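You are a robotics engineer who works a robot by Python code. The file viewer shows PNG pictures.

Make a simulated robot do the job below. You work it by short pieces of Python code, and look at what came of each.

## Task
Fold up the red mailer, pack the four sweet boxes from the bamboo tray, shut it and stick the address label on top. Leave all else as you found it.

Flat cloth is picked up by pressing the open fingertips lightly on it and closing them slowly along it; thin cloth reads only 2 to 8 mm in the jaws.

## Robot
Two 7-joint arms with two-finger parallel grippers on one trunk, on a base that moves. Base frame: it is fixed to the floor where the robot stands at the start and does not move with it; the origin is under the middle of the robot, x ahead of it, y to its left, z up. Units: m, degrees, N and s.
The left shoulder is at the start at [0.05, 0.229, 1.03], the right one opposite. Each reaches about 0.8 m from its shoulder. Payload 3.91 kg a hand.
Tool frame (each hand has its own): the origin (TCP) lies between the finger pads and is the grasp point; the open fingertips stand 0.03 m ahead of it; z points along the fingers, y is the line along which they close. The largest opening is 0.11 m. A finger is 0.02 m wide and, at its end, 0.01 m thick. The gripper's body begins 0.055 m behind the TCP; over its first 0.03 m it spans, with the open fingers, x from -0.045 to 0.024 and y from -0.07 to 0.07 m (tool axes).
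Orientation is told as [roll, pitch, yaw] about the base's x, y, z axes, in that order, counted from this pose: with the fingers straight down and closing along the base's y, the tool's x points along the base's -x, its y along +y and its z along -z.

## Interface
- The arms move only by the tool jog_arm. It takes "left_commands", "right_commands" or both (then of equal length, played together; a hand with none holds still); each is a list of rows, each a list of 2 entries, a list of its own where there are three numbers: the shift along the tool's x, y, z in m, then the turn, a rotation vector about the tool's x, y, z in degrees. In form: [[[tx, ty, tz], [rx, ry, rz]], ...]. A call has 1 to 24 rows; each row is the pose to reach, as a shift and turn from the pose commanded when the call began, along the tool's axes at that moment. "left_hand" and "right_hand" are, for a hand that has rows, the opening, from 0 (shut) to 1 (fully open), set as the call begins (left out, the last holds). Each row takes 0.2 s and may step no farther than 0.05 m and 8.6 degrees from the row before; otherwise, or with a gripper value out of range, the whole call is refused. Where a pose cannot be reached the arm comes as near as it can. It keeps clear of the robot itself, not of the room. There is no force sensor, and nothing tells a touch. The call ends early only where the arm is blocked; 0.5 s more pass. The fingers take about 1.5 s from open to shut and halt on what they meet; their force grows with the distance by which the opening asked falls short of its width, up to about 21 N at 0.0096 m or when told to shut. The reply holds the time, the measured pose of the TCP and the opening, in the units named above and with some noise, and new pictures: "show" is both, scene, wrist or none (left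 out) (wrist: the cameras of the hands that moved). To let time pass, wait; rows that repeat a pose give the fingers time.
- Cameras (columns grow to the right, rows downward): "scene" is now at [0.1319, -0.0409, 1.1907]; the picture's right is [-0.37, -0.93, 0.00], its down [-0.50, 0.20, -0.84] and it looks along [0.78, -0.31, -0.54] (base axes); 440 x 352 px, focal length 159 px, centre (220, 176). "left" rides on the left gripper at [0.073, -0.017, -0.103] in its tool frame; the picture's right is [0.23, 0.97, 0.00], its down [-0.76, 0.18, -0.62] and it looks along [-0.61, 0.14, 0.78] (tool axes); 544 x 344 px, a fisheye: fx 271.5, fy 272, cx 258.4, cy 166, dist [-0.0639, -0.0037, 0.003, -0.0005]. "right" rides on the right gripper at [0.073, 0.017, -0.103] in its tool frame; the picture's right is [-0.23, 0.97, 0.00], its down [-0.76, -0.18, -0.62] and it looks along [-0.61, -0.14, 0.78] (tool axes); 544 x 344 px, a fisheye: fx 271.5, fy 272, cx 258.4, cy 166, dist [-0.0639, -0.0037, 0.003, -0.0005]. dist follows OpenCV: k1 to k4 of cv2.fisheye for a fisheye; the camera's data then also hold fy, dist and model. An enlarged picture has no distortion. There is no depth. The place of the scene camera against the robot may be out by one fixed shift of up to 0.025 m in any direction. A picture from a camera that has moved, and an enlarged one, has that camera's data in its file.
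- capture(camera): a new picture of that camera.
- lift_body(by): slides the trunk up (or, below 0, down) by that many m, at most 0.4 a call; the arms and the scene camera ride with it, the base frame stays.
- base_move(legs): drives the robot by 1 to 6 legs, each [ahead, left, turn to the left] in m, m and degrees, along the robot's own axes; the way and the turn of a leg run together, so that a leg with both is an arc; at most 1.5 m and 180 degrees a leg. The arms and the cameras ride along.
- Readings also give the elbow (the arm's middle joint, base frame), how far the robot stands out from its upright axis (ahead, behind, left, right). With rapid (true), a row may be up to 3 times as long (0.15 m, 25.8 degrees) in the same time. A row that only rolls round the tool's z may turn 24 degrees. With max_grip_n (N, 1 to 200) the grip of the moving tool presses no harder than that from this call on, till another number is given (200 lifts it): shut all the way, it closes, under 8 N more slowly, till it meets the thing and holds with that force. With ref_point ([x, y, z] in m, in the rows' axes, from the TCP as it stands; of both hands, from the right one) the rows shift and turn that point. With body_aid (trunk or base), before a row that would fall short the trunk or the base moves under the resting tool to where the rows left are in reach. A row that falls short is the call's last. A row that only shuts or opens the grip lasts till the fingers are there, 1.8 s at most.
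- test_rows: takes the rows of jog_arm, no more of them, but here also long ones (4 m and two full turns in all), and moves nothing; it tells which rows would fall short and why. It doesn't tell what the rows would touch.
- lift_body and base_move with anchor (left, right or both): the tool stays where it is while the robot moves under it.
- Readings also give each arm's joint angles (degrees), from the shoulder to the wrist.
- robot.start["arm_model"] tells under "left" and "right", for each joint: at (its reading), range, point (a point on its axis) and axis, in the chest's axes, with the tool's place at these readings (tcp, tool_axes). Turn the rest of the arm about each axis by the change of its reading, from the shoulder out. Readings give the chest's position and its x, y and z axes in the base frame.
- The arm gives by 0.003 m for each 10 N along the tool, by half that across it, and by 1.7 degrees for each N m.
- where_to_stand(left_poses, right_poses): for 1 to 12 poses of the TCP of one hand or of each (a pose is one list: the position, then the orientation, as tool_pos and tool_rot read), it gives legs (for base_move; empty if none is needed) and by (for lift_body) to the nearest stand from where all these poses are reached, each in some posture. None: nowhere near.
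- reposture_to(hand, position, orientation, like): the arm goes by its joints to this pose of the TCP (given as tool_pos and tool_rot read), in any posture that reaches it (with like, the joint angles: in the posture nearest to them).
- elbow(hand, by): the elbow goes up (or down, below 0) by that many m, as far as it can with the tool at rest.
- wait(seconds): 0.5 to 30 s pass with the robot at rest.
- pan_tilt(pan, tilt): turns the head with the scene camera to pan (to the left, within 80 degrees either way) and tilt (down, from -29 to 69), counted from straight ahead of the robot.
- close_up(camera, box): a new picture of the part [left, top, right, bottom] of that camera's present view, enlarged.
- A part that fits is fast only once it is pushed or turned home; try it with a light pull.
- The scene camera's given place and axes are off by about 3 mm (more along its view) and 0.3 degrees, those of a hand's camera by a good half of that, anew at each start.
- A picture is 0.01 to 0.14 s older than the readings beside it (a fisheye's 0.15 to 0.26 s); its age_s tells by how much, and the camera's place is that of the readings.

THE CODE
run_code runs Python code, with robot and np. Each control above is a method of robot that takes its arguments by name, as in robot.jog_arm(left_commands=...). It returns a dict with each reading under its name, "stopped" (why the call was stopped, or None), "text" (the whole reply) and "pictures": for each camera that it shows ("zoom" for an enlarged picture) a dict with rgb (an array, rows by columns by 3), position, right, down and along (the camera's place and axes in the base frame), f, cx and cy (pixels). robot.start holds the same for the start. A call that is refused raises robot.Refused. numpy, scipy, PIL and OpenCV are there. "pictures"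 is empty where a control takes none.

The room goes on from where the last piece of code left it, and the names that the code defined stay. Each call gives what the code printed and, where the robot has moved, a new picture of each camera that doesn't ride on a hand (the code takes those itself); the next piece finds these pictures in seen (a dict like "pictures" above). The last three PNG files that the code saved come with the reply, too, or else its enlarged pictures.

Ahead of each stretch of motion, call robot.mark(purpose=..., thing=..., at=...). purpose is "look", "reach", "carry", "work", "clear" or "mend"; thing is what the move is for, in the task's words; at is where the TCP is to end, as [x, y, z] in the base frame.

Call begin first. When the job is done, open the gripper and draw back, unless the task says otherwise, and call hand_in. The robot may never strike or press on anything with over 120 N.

Request:
begin()

```text
The code runs in /workdir/runs/start0.
time_s: 0.0
left_tool_pos: [0.4805, -0.0099, 1.0136]
left_tool_rot: [0.0, 0.0, 0.1]
left_finger_gap: 0.11
left_joint angles: [97.2, 4.0, -66.3, 70.0, 88.7, -115.2, 67.3]
left_elbow: [0.3596, 0.2304, 1.0801]
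right_tool_pos: [0.356, -0.4441, 1.0273]
right_tool_rot: [0.0, -0.1, 0.1]
right_finger_gap: 0.1101
right_joint angles: [-0.4, 113.7, 16.0, 100.8, 116.5, -99.5, 16.5]
right_elbow: [0.0705, -0.5113, 1.1584]
trunk travel left (down, up): [-0.25, 0.253]
robot x, y, heading: [-0.0019, -0.0022, 0.0]
stands out: [0.526, 0.295, 0.302, 0.578]
chest position: [0.0005, 0.0001, 1.0302]
chest axes: [[1.0, 0.0, 0.0], [0.0, 1.0, 0.0], [0.0, 0.0, 1.0]]
head pan, tilt: [-21.7, 32.4]
at 0 s; pictures: scene
```

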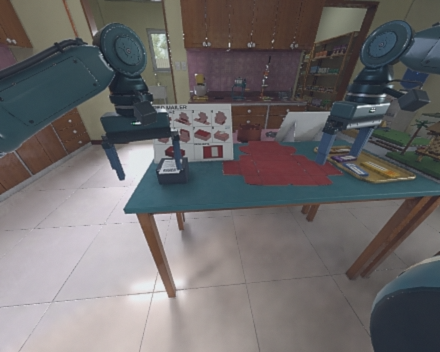

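```python
import numpy as np, json
from PIL import Image
print(robot.start.keys())
print(json.dumps(robot.start['arm_model'],default=str))
def save(p,name,scale=1):
    im=Image.fromarray(p['rgb'])
    if scale!=1: im=im.resize((int(im.width*scale),int(im.height*scale)),Image.LANCZOS)
    im.save(name)
r=robot.close_up(camera='scene',box=[150,95,240,170]); save(r['pictures']['zoom'],'a.png'); print(r['text'], r['pictures']['zoom']['rgb'].shape)
r=robot.close_up(camera='scene',box=[215,110,345,200]); save(r['pictures']['zoom'],'b.png')
r=robot.close_up(camera='scene',box=[310,120,430,200]); save(r['pictures']['zoom'],'c.png')
print({k:v for k,v in r['pictures']['zoom'].items() if k!='rgb'})
```

```text
dict_keys(['stopped', 'text', 'time_s', 'left_tool_pos', 'left_tool_rot', 'left_finger_gap', 'left_joint angles', 'left_elbow', 'right_tool_pos', 'right_tool_rot', 'right_finger_gap', 'right_joint angles', 'right_elbow', 'trunk travel left (down, up)', 'robot x, y, heading', 'stands out', 'chest position', 'chest axes', 'head pan, tilt', 'pictures', 'arm_model'])
{"left": {"at": [97.2, 3.97, -66.31, 70.03, 88.67, -115.17, 67.34], "range": [[-66.0, 170.0], [-23.0, 147.0], [-147.0, 147.0], [2.0, 144.0], [-164.0, 164.0], [-115.0, 115.0], [-172.0, 172.0]], "point": [[0.05, 0.1646, 0.0], [0.05, 0.229, 0.0], [0.142, 0.2354, 0.0116], [0.3571, 0.2322, 0.0469], [0.4092, 0.1596, 0.0872], [0.4806, -0.0107, 0.1739], [0.4805, -0.0107, 0.1189]], "axis": [[0.0, -1.0, 0.0], [-0.1253, 0.0, 0.9921], [-0.9897, -0.0693, -0.125], [0.1423, -0.4009, -0.905], [-0.3499, 0.8349, -0.4249], [-0.9224, -0.3863, 0.0005], [0.0006, -0.0002, 1.0]], "slides": [false, false, false, false, false, false, false], "tcp": [0.4805, -0.0107, -0.0161], "tool_axes": [[-1.0, -0.0011, 0.0006], [-0.0011, 1.0, 0.0002], [-0.0006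, 0.0002, -1.0]]}, "right": {"at": [-0.42, 113.68, 16.03, 100.84, 116.54, -99.53, 16.47], "range": [[-66.0, 170.0], [-23.0, 147.0], [-147.0, 147.0], [2.0, 144.0], [-164.0, 164.0], [-115.0, 115.0], [-172.0, 172.0]], "point": [[0.05, -0.1646, 0.0], [0.05, -0.229, 0.0], [0.0503, -0.3142, 0.0373], [0.0702, -0.5107, 0.1294], [0.1646, -0.5013, 0.1541], [0.3574, -0.4439, 0.188], [0.3574, -0.4439, 0.133]], "axis": [[0.0, -1.0, 0.0], [-1.0, 0.0, 0.0074], [0.003, -0.9158, 0.4016], [-0.2696, 0.386, 0.8822], [0.9452, 0.2811, 0.1659], [0.2851, -0.9585, -0.0001], [0.0003, 0.0001, -1.0]], "slides": [false, false, false, false, false, false, false], "tcp": [0.3575, -0.4439, -0.002], "tool_axes": [[-1.0, -0.0017, -0.0003], [-0.0017, 1.0, 0.0001], [0.0003, 0.0001, -1.0]]}}
4.69 times; it has an f, cx and cy of its own (352, 440, 3)
{'position': array([ 0.1319, -0.0409,  1.1907]), 'right': array([-0.3701, -0.929 ,  0.    ]), 'down': array([-0.4982,  0.1985, -0.844 ]), 'along': array([ 0.7841, -0.3124, -0.5363]), 'f': 582.8, 'cx': -330.0, 'cy': 234.7, 'age_s': 0.043}
at 0 s; pictures: a.png, b.png, c.png
```

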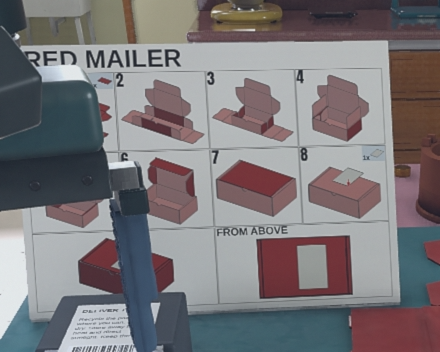

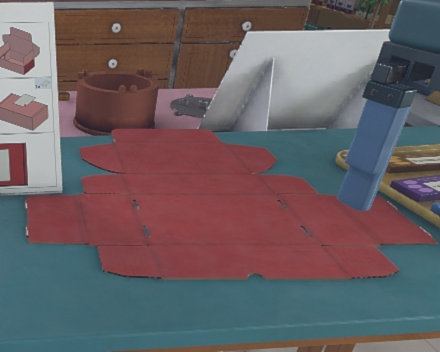

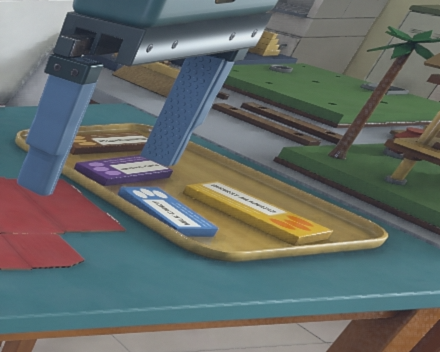

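```python
L=robot.capture(camera='left')['pictures']['left']; R=robot.capture(camera='right')['pictures']['right']
save(L,'a.png',2); save(R,'b.png',2)
print({k:v for k,v in L.items() if k!='rgb'})
r=robot.close_up(camera='scene',box=[165,105,235,161]); save(r['pictures']['zoom'],'c.png',2.5)
```

```text
{'position': array([ 0.4069, -0.0286,  1.1158]), 'right': array([-2.289e-01,  9.735e-01, -7.000e-04]), 'down': array([0.7602, 0.1792, 0.6246]), 'along': array([ 0.6081,  0.1424, -0.781 ]), 'f': 271.5, 'cx': 258.4, 'cy': 166.0, 'fy': 272.0, 'dist': array([-0.0639, -0.0037,  0.003 , -0.0005]), 'model': 'fisheye', 'age_s': 0.222}
at 0 s; pictures: a.png, b.png, c.png
```

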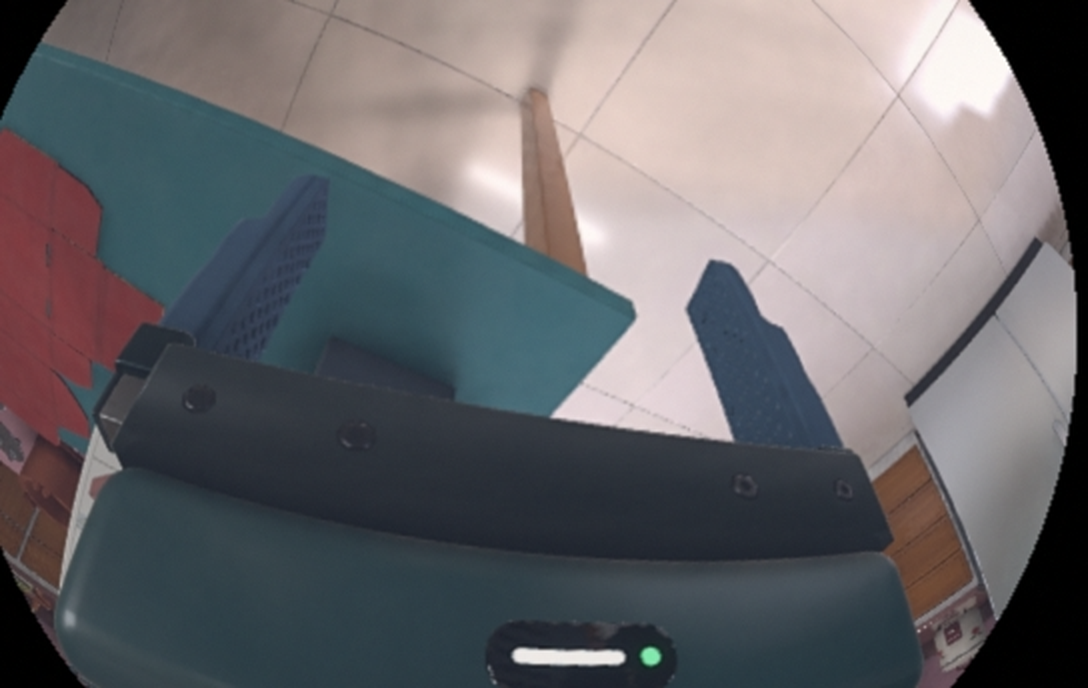

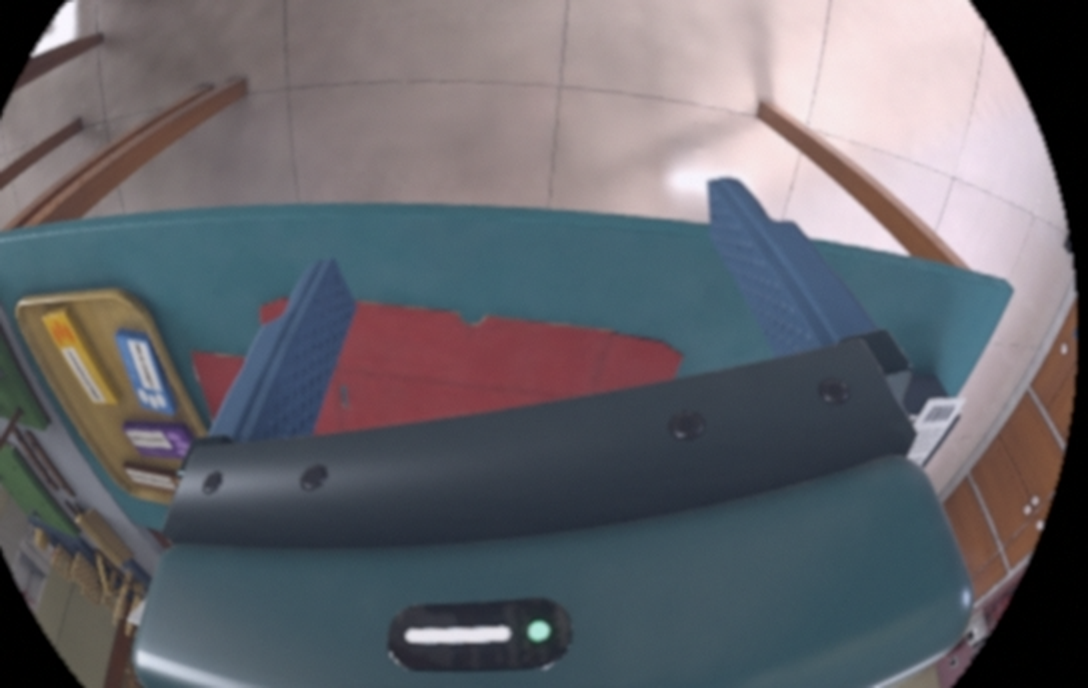

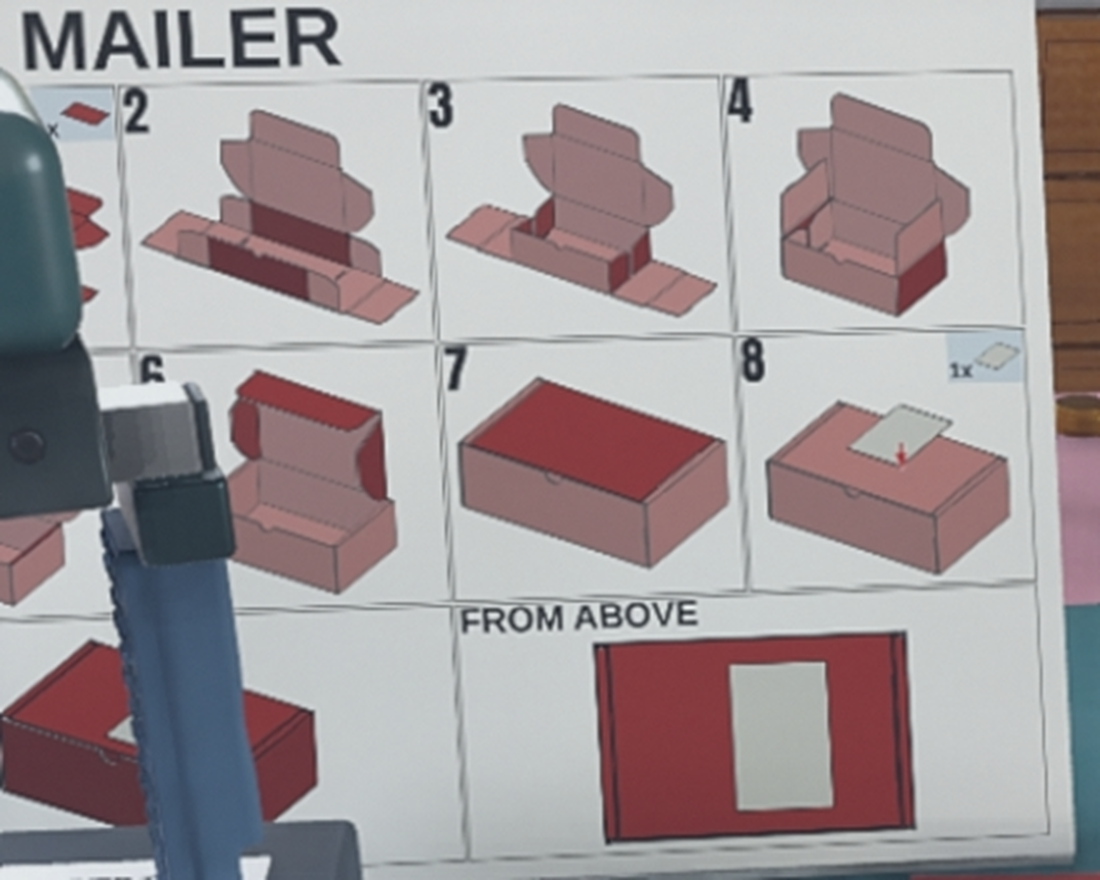

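```python
import cv2
from scipy.spatial.transform import Rotation as Rot
from PIL import ImageDraw
def axes(p): return np.stack([p['right'],p['down'],p['along']],1).astype(float)
def ray(p,u,v):
    x=(u-p['cx'])/p['f']; y=(v-p['cy'])/p.get('fy',p['f'])
    if p.get('model')=='fisheye':
        rd=np.hypot(x,y); k=p['dist']; th=rd
        for _ in range(20):
            t2=th*th
            th-= (th*(1+k[0]*t2+k[1]*t2**2+k[2]*t2**3+k[3]*t2**4)-rd)/(1+3*k[0]*t2+5*k[1]*t2**2+7*k[2]*t2**3+9*k[3]*t2**4)
        d=np.array([x/rd*np.sin(th),y/rd*np.sin(th),np.cos(th)])
    else: d=np.array([x,y,1.0])
    d=axes(p)@d
    return np.array(p['position'],float),d/np.linalg.norm(d)
def proj(p,P):
    P=np.asarray(P,float); c=(P-p['position'])@axes(p)
    if p.get('model')=='fisheye':
        r=np.hypot(c[...,0],c[...,1])+1e-12; th=np.arctan2(r,c[...,2]); k=p['dist']; t2=th*th
        rd=th*(1+k[0]*t2+k[1]*t2**2+k[2]*t2**3+k[3]*t2**4)
        x=c[...,0]/r*rd; y=c[...,1]/r*rd
    else:
        z=np.maximum(c[...,2],1e-4); x=c[...,0]/z; y=c[...,1]/z
    return np.stack([p['cx']+p['f']*x,p['cy']+p.get('fy',p['f'])*y],-1)
def tri(obs):
    A=np.zeros((3,3)); b=np.zeros(3); rs=[ray(*o) for o in obs]
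    for o,d in rs:
        M=np.eye(3)-np.outer(d,d); A+=M; b+=M@o
    X=np.linalg.solve(A,b)
    return X,[round(float(np.linalg.norm(np.cross(X-o,d))),4) for o,d in rs]
def onz(p,u,v,z):
    o,d=ray(p,u,v); return o+d*(z-o[2])/d[2]
np.set_printoptions(precision=4,suppress=True)
S=robot.capture(camera='scene')['pictures']['scene']
Z=robot.close_up(camera='scene',box=[110,170,185,230])['pictures']['zoom']; save(Z,'a.png',2)
print(tri([(L,318,157.5),(R,506.5,145)]))
print(tri([(L,318,157.5),(R,506.5,145),(S,124.5,209)]))
print(tri([(L,268,45),(R,381,53),(S,172,297)]))
```

```text
(array([0.6369, 0.124 , 0.7712]), [0.0008, 0.0008])
(array([0.6346, 0.1192, 0.782 ]), [0.0049, 0.0065, 0.0101])
(array([ 0.6574,  0.0734, -0.0236]), [0.0083, 0.0049, 0.0103])
at 0 s; pictures: a.png
```

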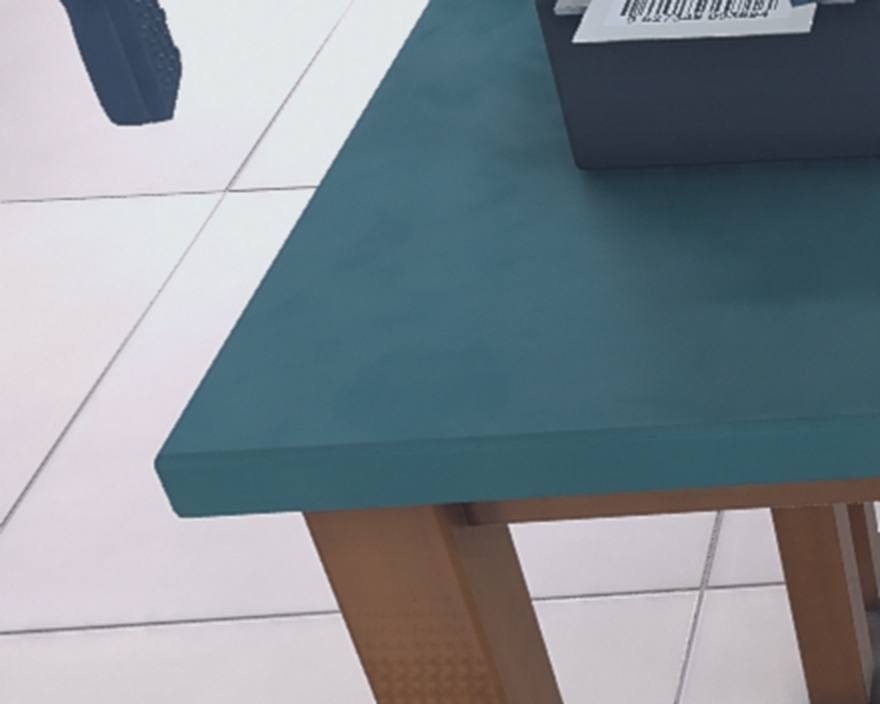

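```python
def topdown(pics,z,xr,yr,res=0.001,T=None,grid=0.05):
    # image: up = +x, left = +y (in frame T: 4x4 local->base)
    xs=np.arange(xr[1],xr[0],-res); ys=np.arange(yr[1],yr[0],-res)
    X,Y=np.meshgrid(xs,ys,indexing='ij'); P=np.stack([X,Y,np.full_like(X,z)],-1)
    if T is not None: P=P@T[:3,:3].T+T[:3,3]
    out=np.zeros(X.shape+(3,),np.uint8)
    for p in pics:
        uv=proj(p,P).astype(np.float32); h,w=p['rgb'].shape[:2]
        ok=(uv[...,0]>=0)&(uv[...,0]<w-1)&(uv[...,1]>=0)&(uv[...,1]<h-1)
        im=cv2.remap(p['rgb'],uv[...,0],uv[...,1],cv2.INTER_CUBIC)
        out[ok]=im[ok]
    im=Image.fromarray(out); d=ImageDraw.Draw(im,'RGBA')
    if grid:
        for x in np.arange(np.ceil(xr[0]/grid)*grid,xr[1],grid):
            r=(xr[1]-x)/res; d.line([(0,r),(im.width,r)],fill=(255,255,255,50)); d.text((2,r),f'{x:.2f}',fill=(255,255,0,255))
        for y in np.arange(np.ceil(yr[0]/grid)*grid,yr[1],grid):
            c=(yr[1]-y)/res; d.line([(c,0),(c,im.height)],fill=(255,255,255,50)); d.text((c+2,2),f'{y:.2f}',fill=(255,255,0,255))
    return im
def mosaic(cam,box,w=74,h=59):
    ps=[]
    nx=int(np.ceil((box[2]-box[0]-w)/(w-3)))+1; ny=int(np.ceil((box[3]-box[1]-h)/(h-3)))+1
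    for x in np.linspace(box[0],box[2]-w,max(nx,1)):
        for y in np.linspace(box[1],box[3]-h,max(ny,1)):
            ps.append(robot.close_up(camera=cam,box=[int(x),int(y),int(x)+w,int(y)+h])['pictures']['zoom'])
    return ps
M=mosaic('scene',[115,115,440,225])
topdown([S]+M,0.79,(0.1,1.2),(-1.3,0.2),res=0.00125,grid=0.1).save('a.png')
topdown([R],0.78,(0.1,1.2),(-1.3,0.2),res=0.00125,grid=0.1).save('b.png')
```

```text
at 0 s; pictures: a.png, b.png
```

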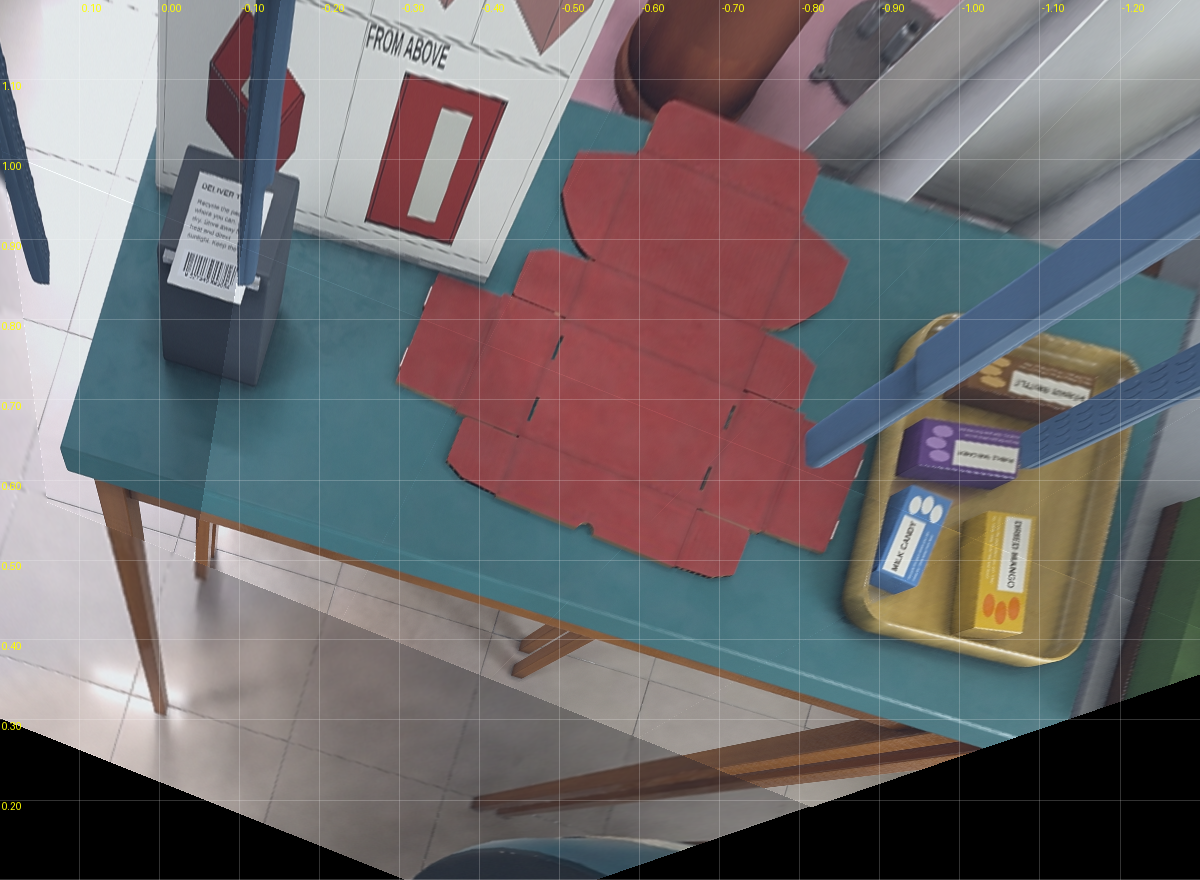

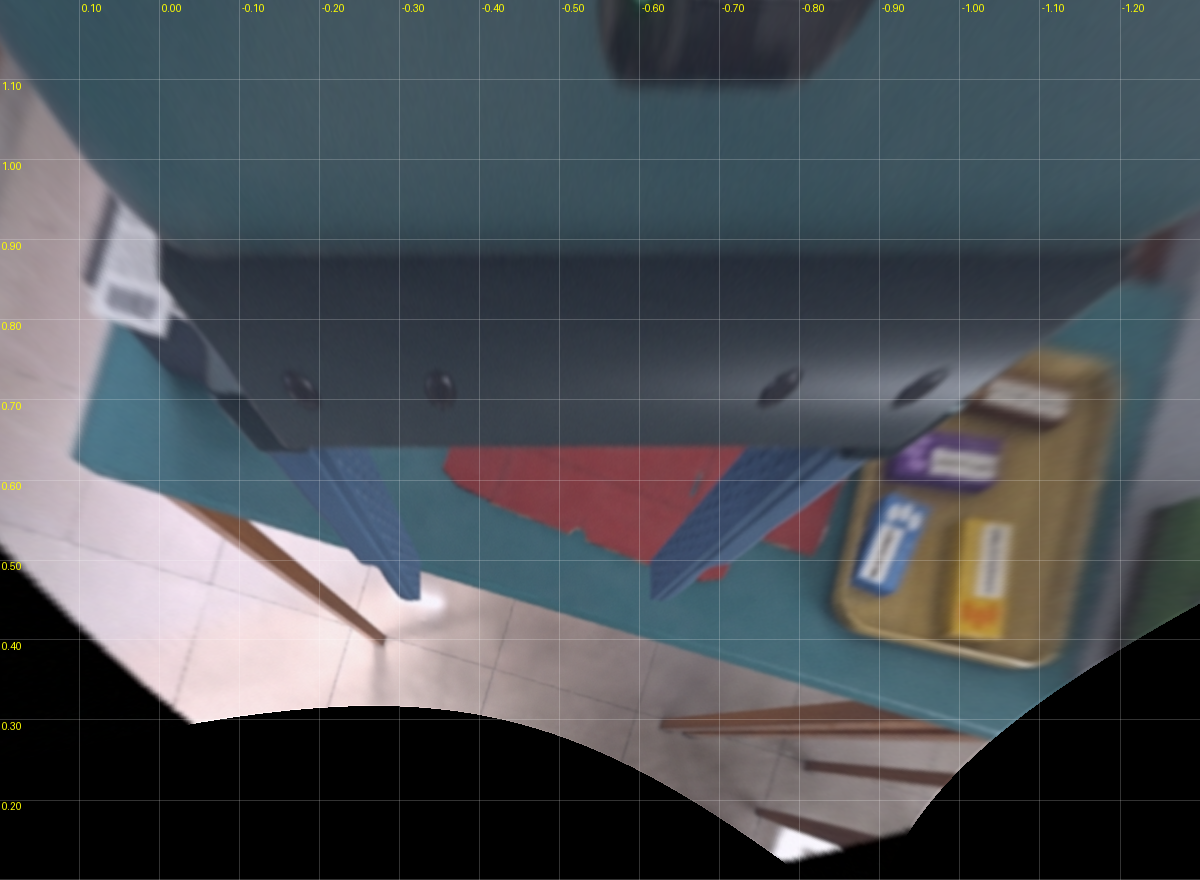

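```python
def zoom(cam,box,name,scale=2.5):
    p=robot.close_up(camera=cam,box=[int(b) for b in box])['pictures']['zoom']; save(p,name,scale); return p
za=zoom('scene',[218,150,278,198],'a.png')
zb=zoom('scene',[285,150,350,202],'b.png')
zc=zoom('scene',[235,130,305,186],'c.png')
```

```text
at 0 s; pictures: a.png, b.png, c.png
```

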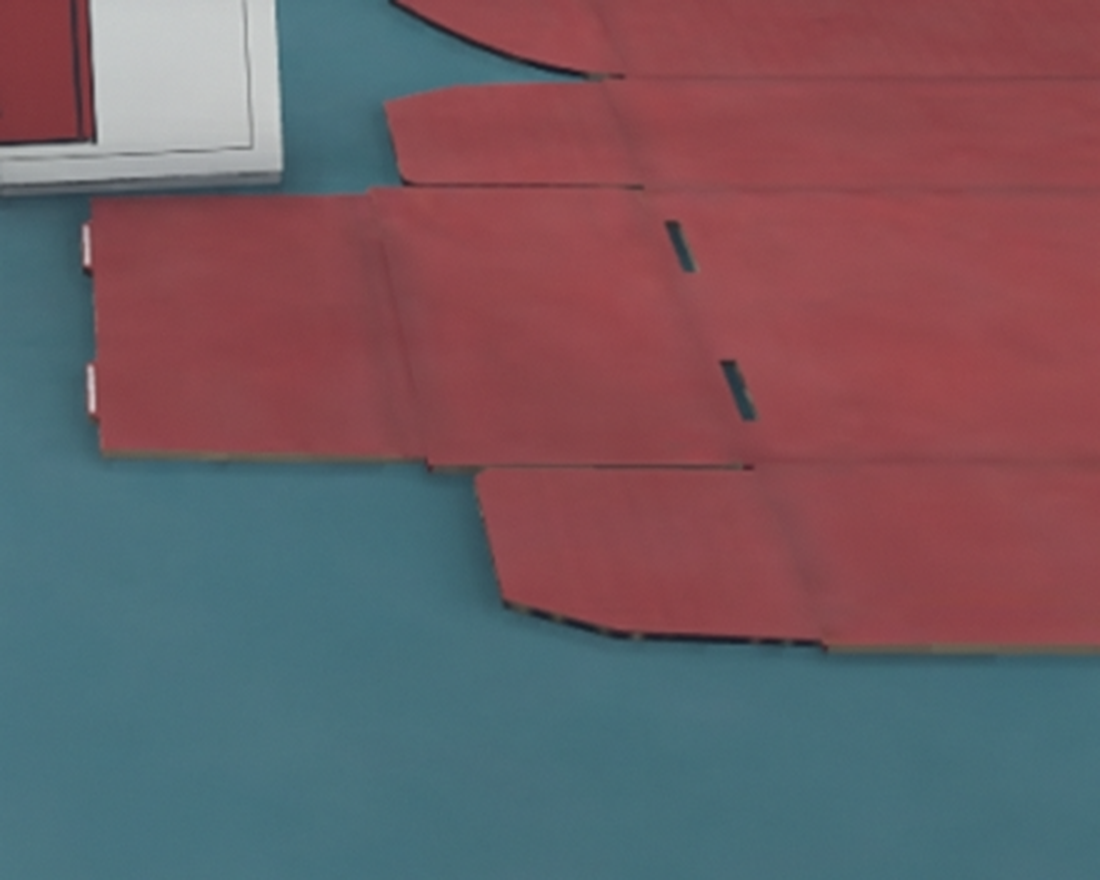

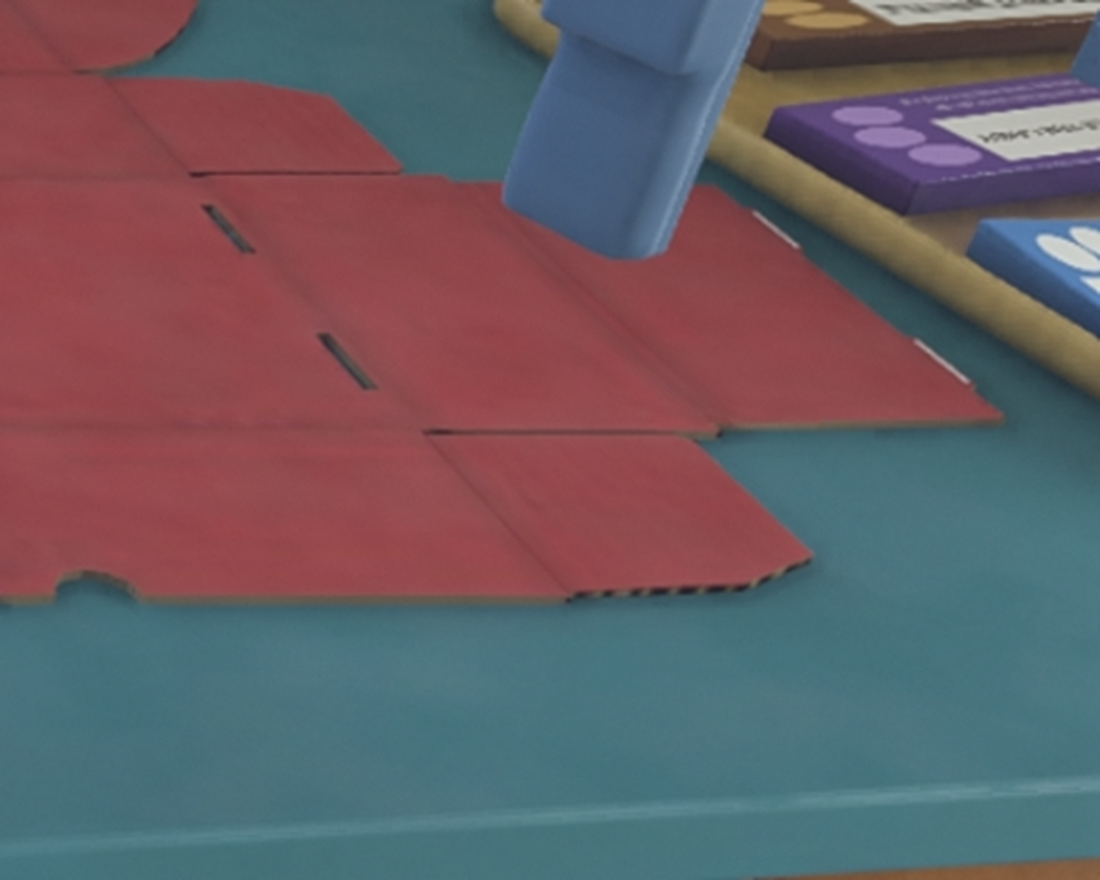

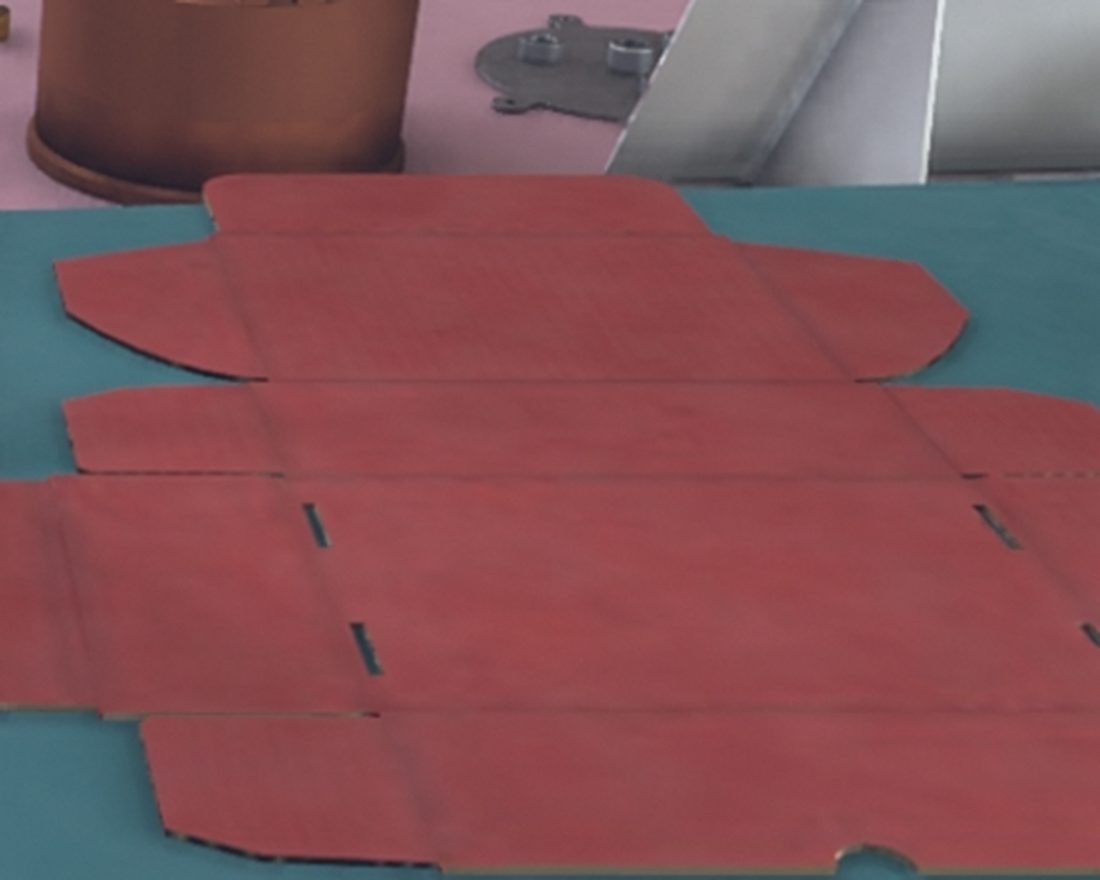

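```python
M0=M; S0=S; L0=L; R0=R
# rough mailer frame
def frame(x,y,yaw,z=0):
    T=np.eye(4); T[:3,:3]=Rot.from_euler('z',yaw,degrees=True).as_matrix(); T[:3,3]=[x,y,z]; return T
c=[onz(zc,u/2.5,v/2.5,0.79) for u,v in [(283,476),(965,478),(378,713)]]+[onz(zb,425/2.5,432/2.5,0.79),onz(zb,190/2.5,176/2.5,0.79)]
for p in c: print(p)
cen=(c[0]+c[1]+c[2]+c[3])/4; dv=(c[0]-c[1]+c[2]-c[3])/2
print(cen,np.linalg.norm(dv),np.degrees(np.arctan2(dv[1],dv[0]))-90)
T0=frame(cen[0],cen[1],np.degrees(np.arctan2(dv[1],dv[0]))-90)
topdown([S0]+M0,0.79,(-0.3,0.42),(-0.4,0.4),res=0.0007,T=T0).save('a.png')
AM=robot.start['arm_model']
def fk(hand,q,full=False):
    m=AM[hand]; Rm=np.eye(3); t=np.zeros(3); pts=[]
    for i in range(7):
        a=np.array(m['axis'][i],float); a/=np.linalg.norm(a); p=np.array(m['point'][i],float)
        pts.append(Rm@p+t)
        Ri=Rot.from_rotvec(a*np.radians(q[i]-m['at'][i])).as_matrix()
        t=t+Rm@(p-Ri@p); Rm=Rm@Ri
    P=Rm@np.array(m['tcp'])+t; A=Rm@np.array(m['tool_axes']).T
    return (P,A,np.array(pts)) if full else (P,A)
for h in ['left','right']:
    P,A,pts=fk(h,AM[h]['at'],True); print(h,P,A,np.linalg.norm(np.diff(pts,axis=0),axis=1), np.linalg.norm(pts[3]-pts[1]),np.linalg.norm(pts[5]-pts[3]))
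    print(fk(h,[0,0,0,0,0,0,0],True))
```

```text
[ 0.8011 -0.5053  0.79  ]
[ 0.7105 -0.7286  0.79  ]
[ 0.6545 -0.4479  0.79  ]
[ 0.5641 -0.6712  0.79  ]
[ 0.7111 -0.7279  0.79  ]
[ 0.6826 -0.5883  0.79  ] 0.2409101153221489 -22.062952453786068
left [ 0.4805 -0.0107 -0.0161] [[-1.     -0.0011 -0.0006]
 [-0.0011  1.      0.0002]
 [ 0.0006  0.0002 -1.    ]] [0.0644 0.0929 0.218  0.098  0.204  0.055 ] 0.3106770992525841 0.3006354270540982
(array([ 0.05  ,  0.2289, -0.8   ]), array([[-1.    , -0.0001, -0.    ],
       [-0.0001,  1.    ,  0.    ],
       [ 0.    ,  0.    , -1.    ]]), array([[ 0.05  ,  0.1646,  0.    ],
       [ 0.05  ,  0.229 ,  0.    ],
       [ 0.05  ,  0.229 , -0.0929],
       [ 0.07  ,  0.229 , -0.31  ],
       [ 0.05  ,  0.229 , -0.406 ],
       [ 0.05  ,  0.229 , -0.61  ],
       [ 0.05  ,  0.2289, -0.665 ]]))
right [ 0.3575 -0.4439 -0.002 ] [[-1.     -0.0017  0.0003]
 [-0.0017  1.      0.0001]
 [-0.0003  0.0001 -1.    ]] [0.0644 0.093  0.2179 0.098  0.204  0.055 ] 0.3106562247887527 0.30063273274878105
(array([ 0.05  , -0.2289, -0.8   ]), array([[-1.    ,  0.0001, -0.0002],
       [ 0.0001,  1.    , -0.0001],
       [ 0.0002, -0.0001, -1.    ]]), array([[ 0.05  , -0.1646,  0.    ],
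       [ 0.05  , -0.229 ,  0.    ],
       [ 0.05  , -0.2289, -0.093 ],
       [ 0.07  , -0.229 , -0.31  ],
       [ 0.05  , -0.2289, -0.406 ],
       [ 0.05  , -0.2289, -0.61  ],
       [ 0.05  , -0.2289, -0.665 ]]))
at 0 s; pictures: a.png
```

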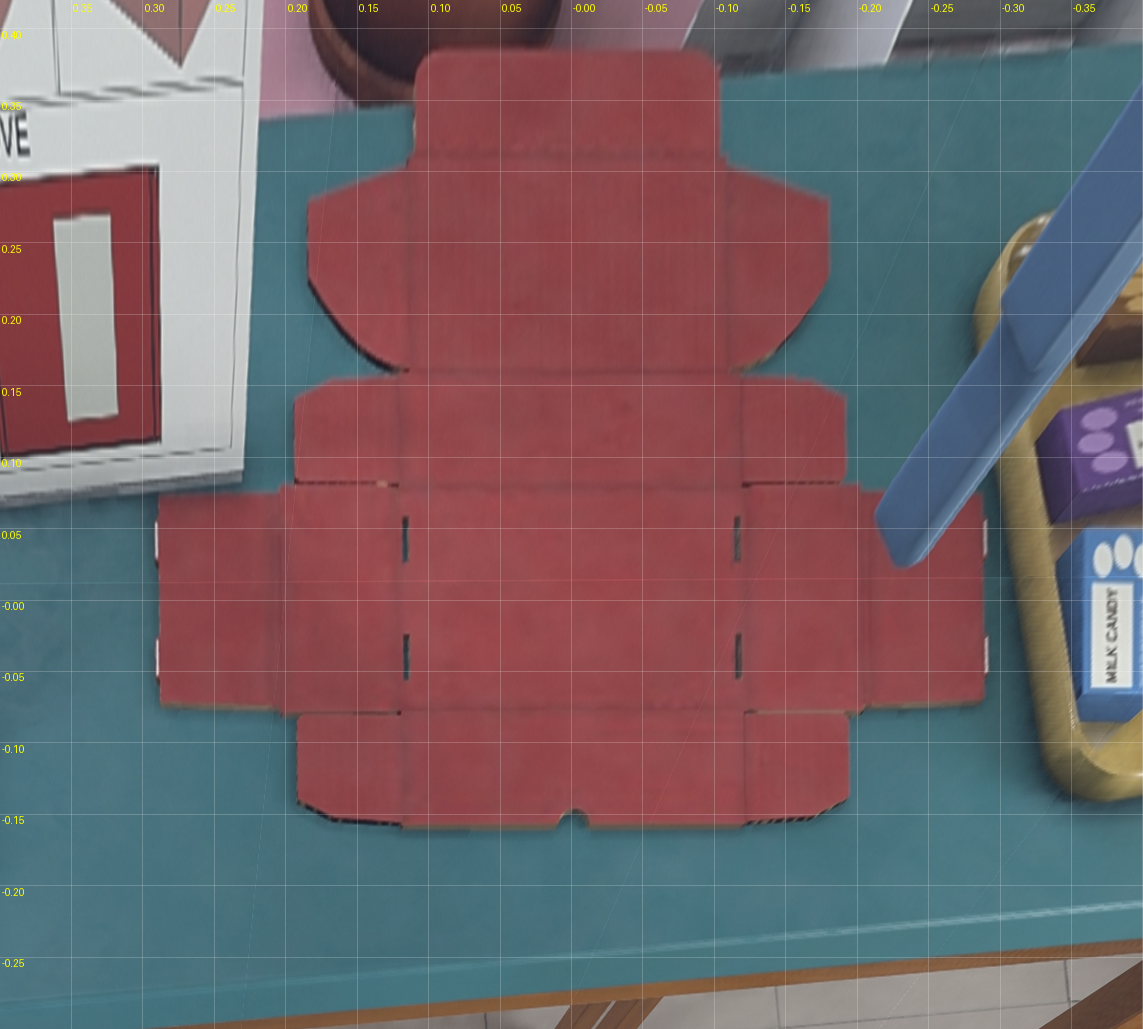

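```python
robot.mark(purpose='look',thing='red mailer',at=[0.4805,-0.0099,1.0136])
r=robot.pan_tilt(pan=0,tilt=52); print(r['text'])
S=r['pictures']['scene']; print({k:v for k,v in S.items() if k!='rgb'}); save(S,'a.png',2.5)
```

```text
time_s: 1.2
left_tool_pos: [0.4805, -0.0098, 1.0136]
left_tool_rot: [0.0, 0.0, 0.1]
left_finger_gap: 0.11
left_joint angles: [97.2, 4.0, -66.3, 70.0, 88.7, -115.2, 67.3]
left_elbow: [0.3596, 0.2304, 1.0801]
right_tool_pos: [0.356, -0.4441, 1.0273]
right_tool_rot: [0.0, -0.1, 0.1]
right_finger_gap: 0.1101
right_joint angles: [-0.4, 113.7, 16.0, 100.8, 116.5, -99.5, 16.5]
right_elbow: [0.0705, -0.5113, 1.1584]
trunk travel left (down, up): [-0.25, 0.253]
robot x, y, heading: [-0.0019, -0.0022, 0.0]
stands out: [0.526, 0.295, 0.302, 0.578]
chest position: [0.0005, 0.0001, 1.0302]
chest axes: [[1.0, 0.0, 0.0], [0.0, 1.0, 0.0], [0.0, 0.0, 1.0]]
head pan, tilt: [0.0, 52.0]
{'position': array([ 0.1197, -0.    ,  1.156 ]), 'right': array([ 0., -1.,  0.]), 'down': array([-0.7885,  0.    , -0.615 ]), 'along': array([ 0.615 ,  0.    , -0.7885]), 'f': 158.9, 'cx': 220.0, 'cy': 176.0, 'age_s': 0.022}
at 1 s; pictures: scene, a.png
```

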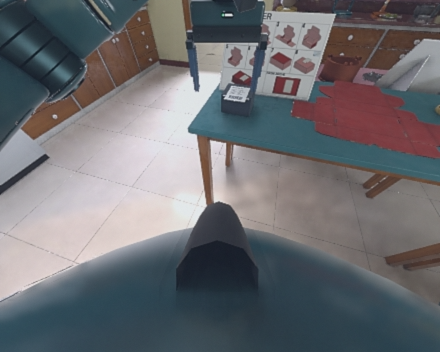

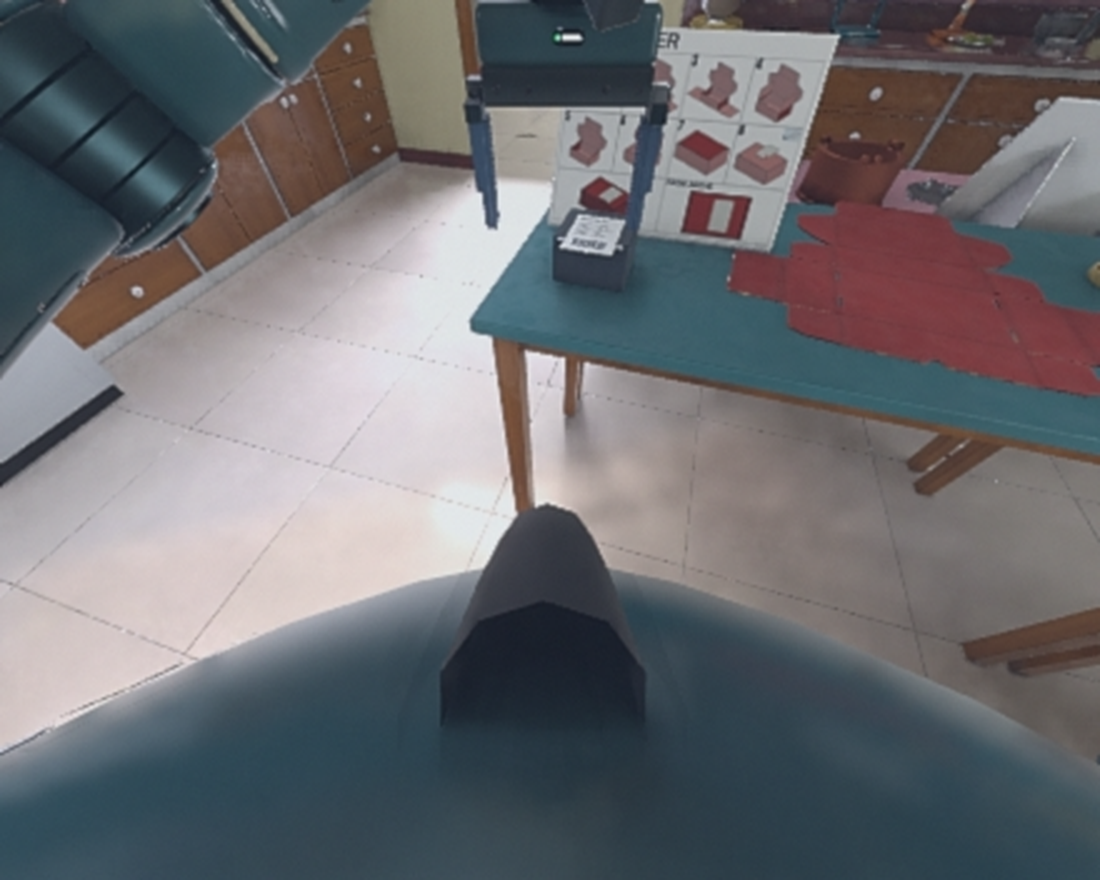

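```python
from scipy.optimize import least_squares
def Rz(a): return Rot.from_euler('z',a,degrees=True).as_matrix()
def Ry(a): return Rot.from_euler('y',a,degrees=True).as_matrix()
def Rx(a): return Rot.from_euler('x',a,degrees=True).as_matrix()
D0=np.diag([-1.,1,-1])
def rpy2R(r): return Rot.from_euler('xyz',r,degrees=True).as_matrix()@D0
def R2rpy(A): return Rot.from_matrix(A@D0.T).as_euler('xyz',degrees=True)
def rod(a,t):
    K=np.array([[0,-a[2],a[1]],[a[2],0,-a[0]],[-a[1],a[0],0]]); return np.eye(3)+np.sin(t)*K+(1-np.cos(t))*K@K
def fk0(hand,q):
    s=1 if hand=='left' else -1
    m=_Z[hand]; Rm=np.eye(3); t=np.zeros(3); pts=[]; ax=[]
    for i in range(7):
        a=m['ax'][i]; p=m['pt'][i]; pts.append(Rm@p+t); ax.append(Rm@a)
        Ri=rod(a,np.radians(q[i]-m['at'][i])); t=t+Rm@(p-Ri@p); Rm=Rm@Ri
    return Rm@m['tcp']+t,Rm@m['A'],np.array(pts),np.array(ax)
_Z={h:dict(ax=[np.array(a)/np.linalg.norm(a) for a in AM[h]['axis']],pt=[np.array(a) for a in AM[h]['point']],at=AM[h]['at'],tcp=np.array(AM[h]['tcp']),A=np.array(AM[h]['tool_axes']).T,rng=np.array(AM[h]['range'])) for h in ['left','right']}
def ik(hand,P,A,q0,it=60,k=0.15):
    rng=_Z[hand]['rng']; q=np.array(q0,float); mid=rng.mean(1); half=(rng[:,1]-rng[:,0])/2
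    for n in range(it):
        p,a,pts,ax=fk0(hand,q)
        e=np.r_[P-p,0.2*Rot.from_matrix(A@a.T).as_rotvec()]
        J=np.vstack([np.cross(ax,p-pts).T,0.2*ax.T])
        Ji=J.T@np.linalg.inv(J@J.T+1e-4*np.eye(6))
        g=-((q-mid)/half)**5*k*(n<it-10)
        dq=Ji@e+(np.eye(7)-Ji@J)@g
        dq*=min(1,0.3/(np.abs(dq).max()+1e-9))
        q=np.clip(q+np.degrees(dq),rng[:,0],rng[:,1])
    p,a,pts,ax=fk0(hand,q)
    err=np.linalg.norm(np.r_[P-p,0.2*Rot.from_matrix(A@a.T).as_rotvec()])
    return q,err,np.minimum(q-rng[:,0],rng[:,1]-q).min()
def ikbest(hand,P,A):
    s=1 if hand=='left' else -1
    best=None
    for q0 in [AM[hand]['at'],[30,60,-s*30,90,90,-80,0],[40,40,-s*50,80,s*60,60,0],[40,40,-s*50,80,0,-60,0],[40,40,-s*50,80,-s*60,-60,0]]:
        q,e,m=ik(hand,P,A,q0)
        sc=m if e<0.001 else -e*1000
        if best is None or sc>best[0]: best=(sc,q)
    return best
tests=[('right',[-0.16,-0.04,0.03],[0,0,90]),('right',[-0.16,-0.04,0.03],[0,0,0]),('left',[0.03,0.08,0.03],[-20,0,-90]),('right',[0.0,-0.29,0.03],[0,0,0]),('right',[0.24,-0.19,0.03],[0,0,0]),('right',[0.17,-0.19,0.03],[0,0,0]),('right',[0,0,0.2],[0,0,0]),('right',[0.15,-0.47,0.03],[0,0,90])]
for d in [0.47]:
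  for h in [1.03,1.1,1.17,1.24]:
    print(d,h,[round(ikbest(hd,np.array([d+p[0],p[1],0.79+p[2]-h]),rpy2R(r))[0]) for hd,p,r in tests])
print(ikbest('right',np.array([0.31,-0.04,-0.3]),rpy2R([0,0,0])),ikbest('left',np.array([0.5,0.08,-0.3]),rpy2R([0,0,0])))
```

```text
0.47 1.03 [20, 20, 26, 23, -45, 21, 19, -8]
0.47 1.1 [23, 23, 30, 26, -50, 26, 23, -14]
0.47 1.17 [27, 25, 32, 29, -61, 6, 26, -26]
0.47 1.24 [24, 21, 27, 32, -78, -21, 28, -45]
(np.float64(23.992660707588044), array([ 72.1474,  24.536 , -94.9624, 120.0073,  69.7275, -87.6098,
        96.6094])) (np.float64(32.02391227371122), array([ 76.4031,  22.4092, -90.2086,  82.032 ,  78.2302, -82.9761,
        60.3657]))
at 1 s; pictures: none, as the robot has not moved
```

```python
d=0.475; th=np.radians(-22.06)
goal=cen[:2]-d*np.array([np.cos(th),np.sin(th)])
V=np.array([[np.sin(th)/th,-(1-np.cos(th))/th],[(1-np.cos(th))/th,np.sin(th)/th]])
al=np.linalg.solve(V,goal); print(goal,al)
robot.mark(purpose='reach',thing='red mailer',at=[0.683,-0.588,1.09])
robot.pan_tilt(pan=0,tilt=36)
robot.lift_body(by=0.08)
r=robot.base_move(legs=[[float(al[0]),float(al[1]),-22.06]]); print(r['text'])
S=r['pictures']['scene']; print({k:v for k,v in S.items() if k!='rgb'}); save(S,'a.png',2.5)
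```

```text
[ 0.2423 -0.4099] [ 0.3182 -0.3581]
time_s: 7.6
left_tool_pos: [0.6817, -0.6028, 1.0942]
left_tool_rot: [0.1, 0.0, -22.2]
left_finger_gap: 0.11
left_joint angles: [97.3, 3.8, -66.1, 69.8, 88.5, -115.4, 67.3]
left_elbow: [0.6587, -0.3308, 1.1552]
right_tool_pos: [0.4055, -0.9592, 1.1076]
right_tool_rot: [0.0, 0.0, -22.0]
right_finger_gap: 0.1101
right_joint angles: [-0.5, 113.8, 16.2, 100.7, 116.6, -99.6, 16.4]
right_elbow: [0.1145, -0.9136, 1.2374]
trunk travel left (down, up): [-0.329, 0.174]
robot x, y, heading: [0.2419, -0.4149, -22.2]
stands out: [0.526, 0.295, 0.301, 0.578]
chest position: [0.2402, -0.4131, 1.1088]
chest axes: [[0.9264, -0.3766, 0.0001], [0.3766, 0.9264, 0.0006], [-0.0003, -0.0006, 1.0]]
head pan, tilt: [0.0, 36.0]
{'position': array([ 0.3677, -0.4649,  1.2628]), 'right': array([-0.3766, -0.9264, -0.0006]), 'down': array([-0.5441,  0.2217, -0.8092]), 'along': array([ 0.7498, -0.3044, -0.5875]), 'f': 158.9, 'cx': 220.0, 'cy': 176.0, 'age_s': 0.049}
at 8 s; pictures: scene, a.png
```

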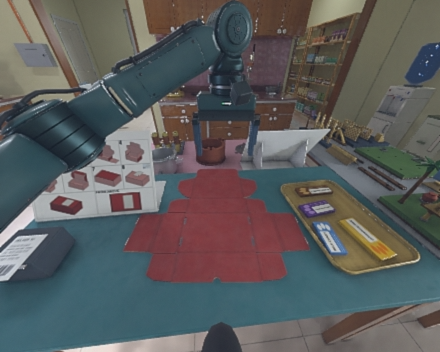

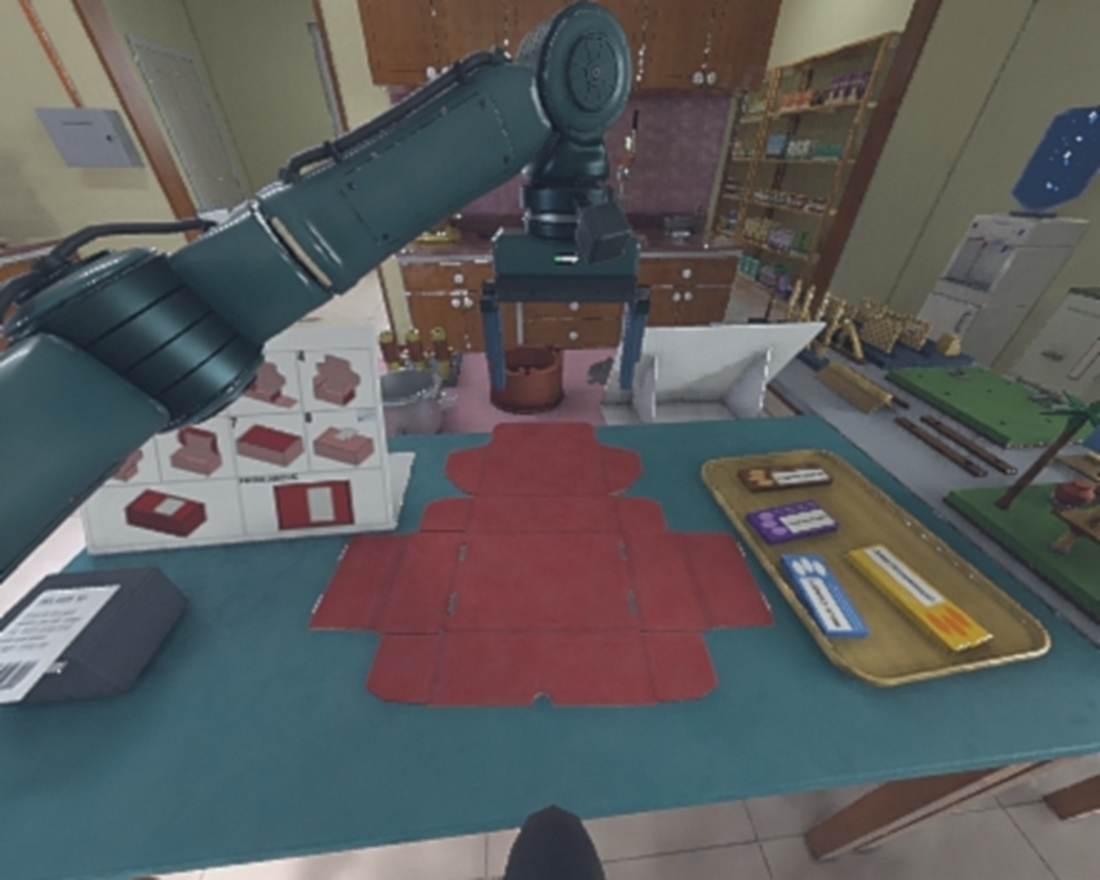

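```python
st=r; S1=S
M1=mosaic('scene',[0,130,430,300])
L1=robot.capture(camera='left')['pictures']['left']; R1=robot.capture(camera='right')['pictures']['right']
topdown([S1]+M1,0.79,(-0.3,0.42),(-0.4,0.4),res=0.0007,T=T0).save('a.png')
save(L1,'b.png',2); save(R1,'c.png',2)
```

```text
at 8 s; pictures: a.png, b.png, c.png
```

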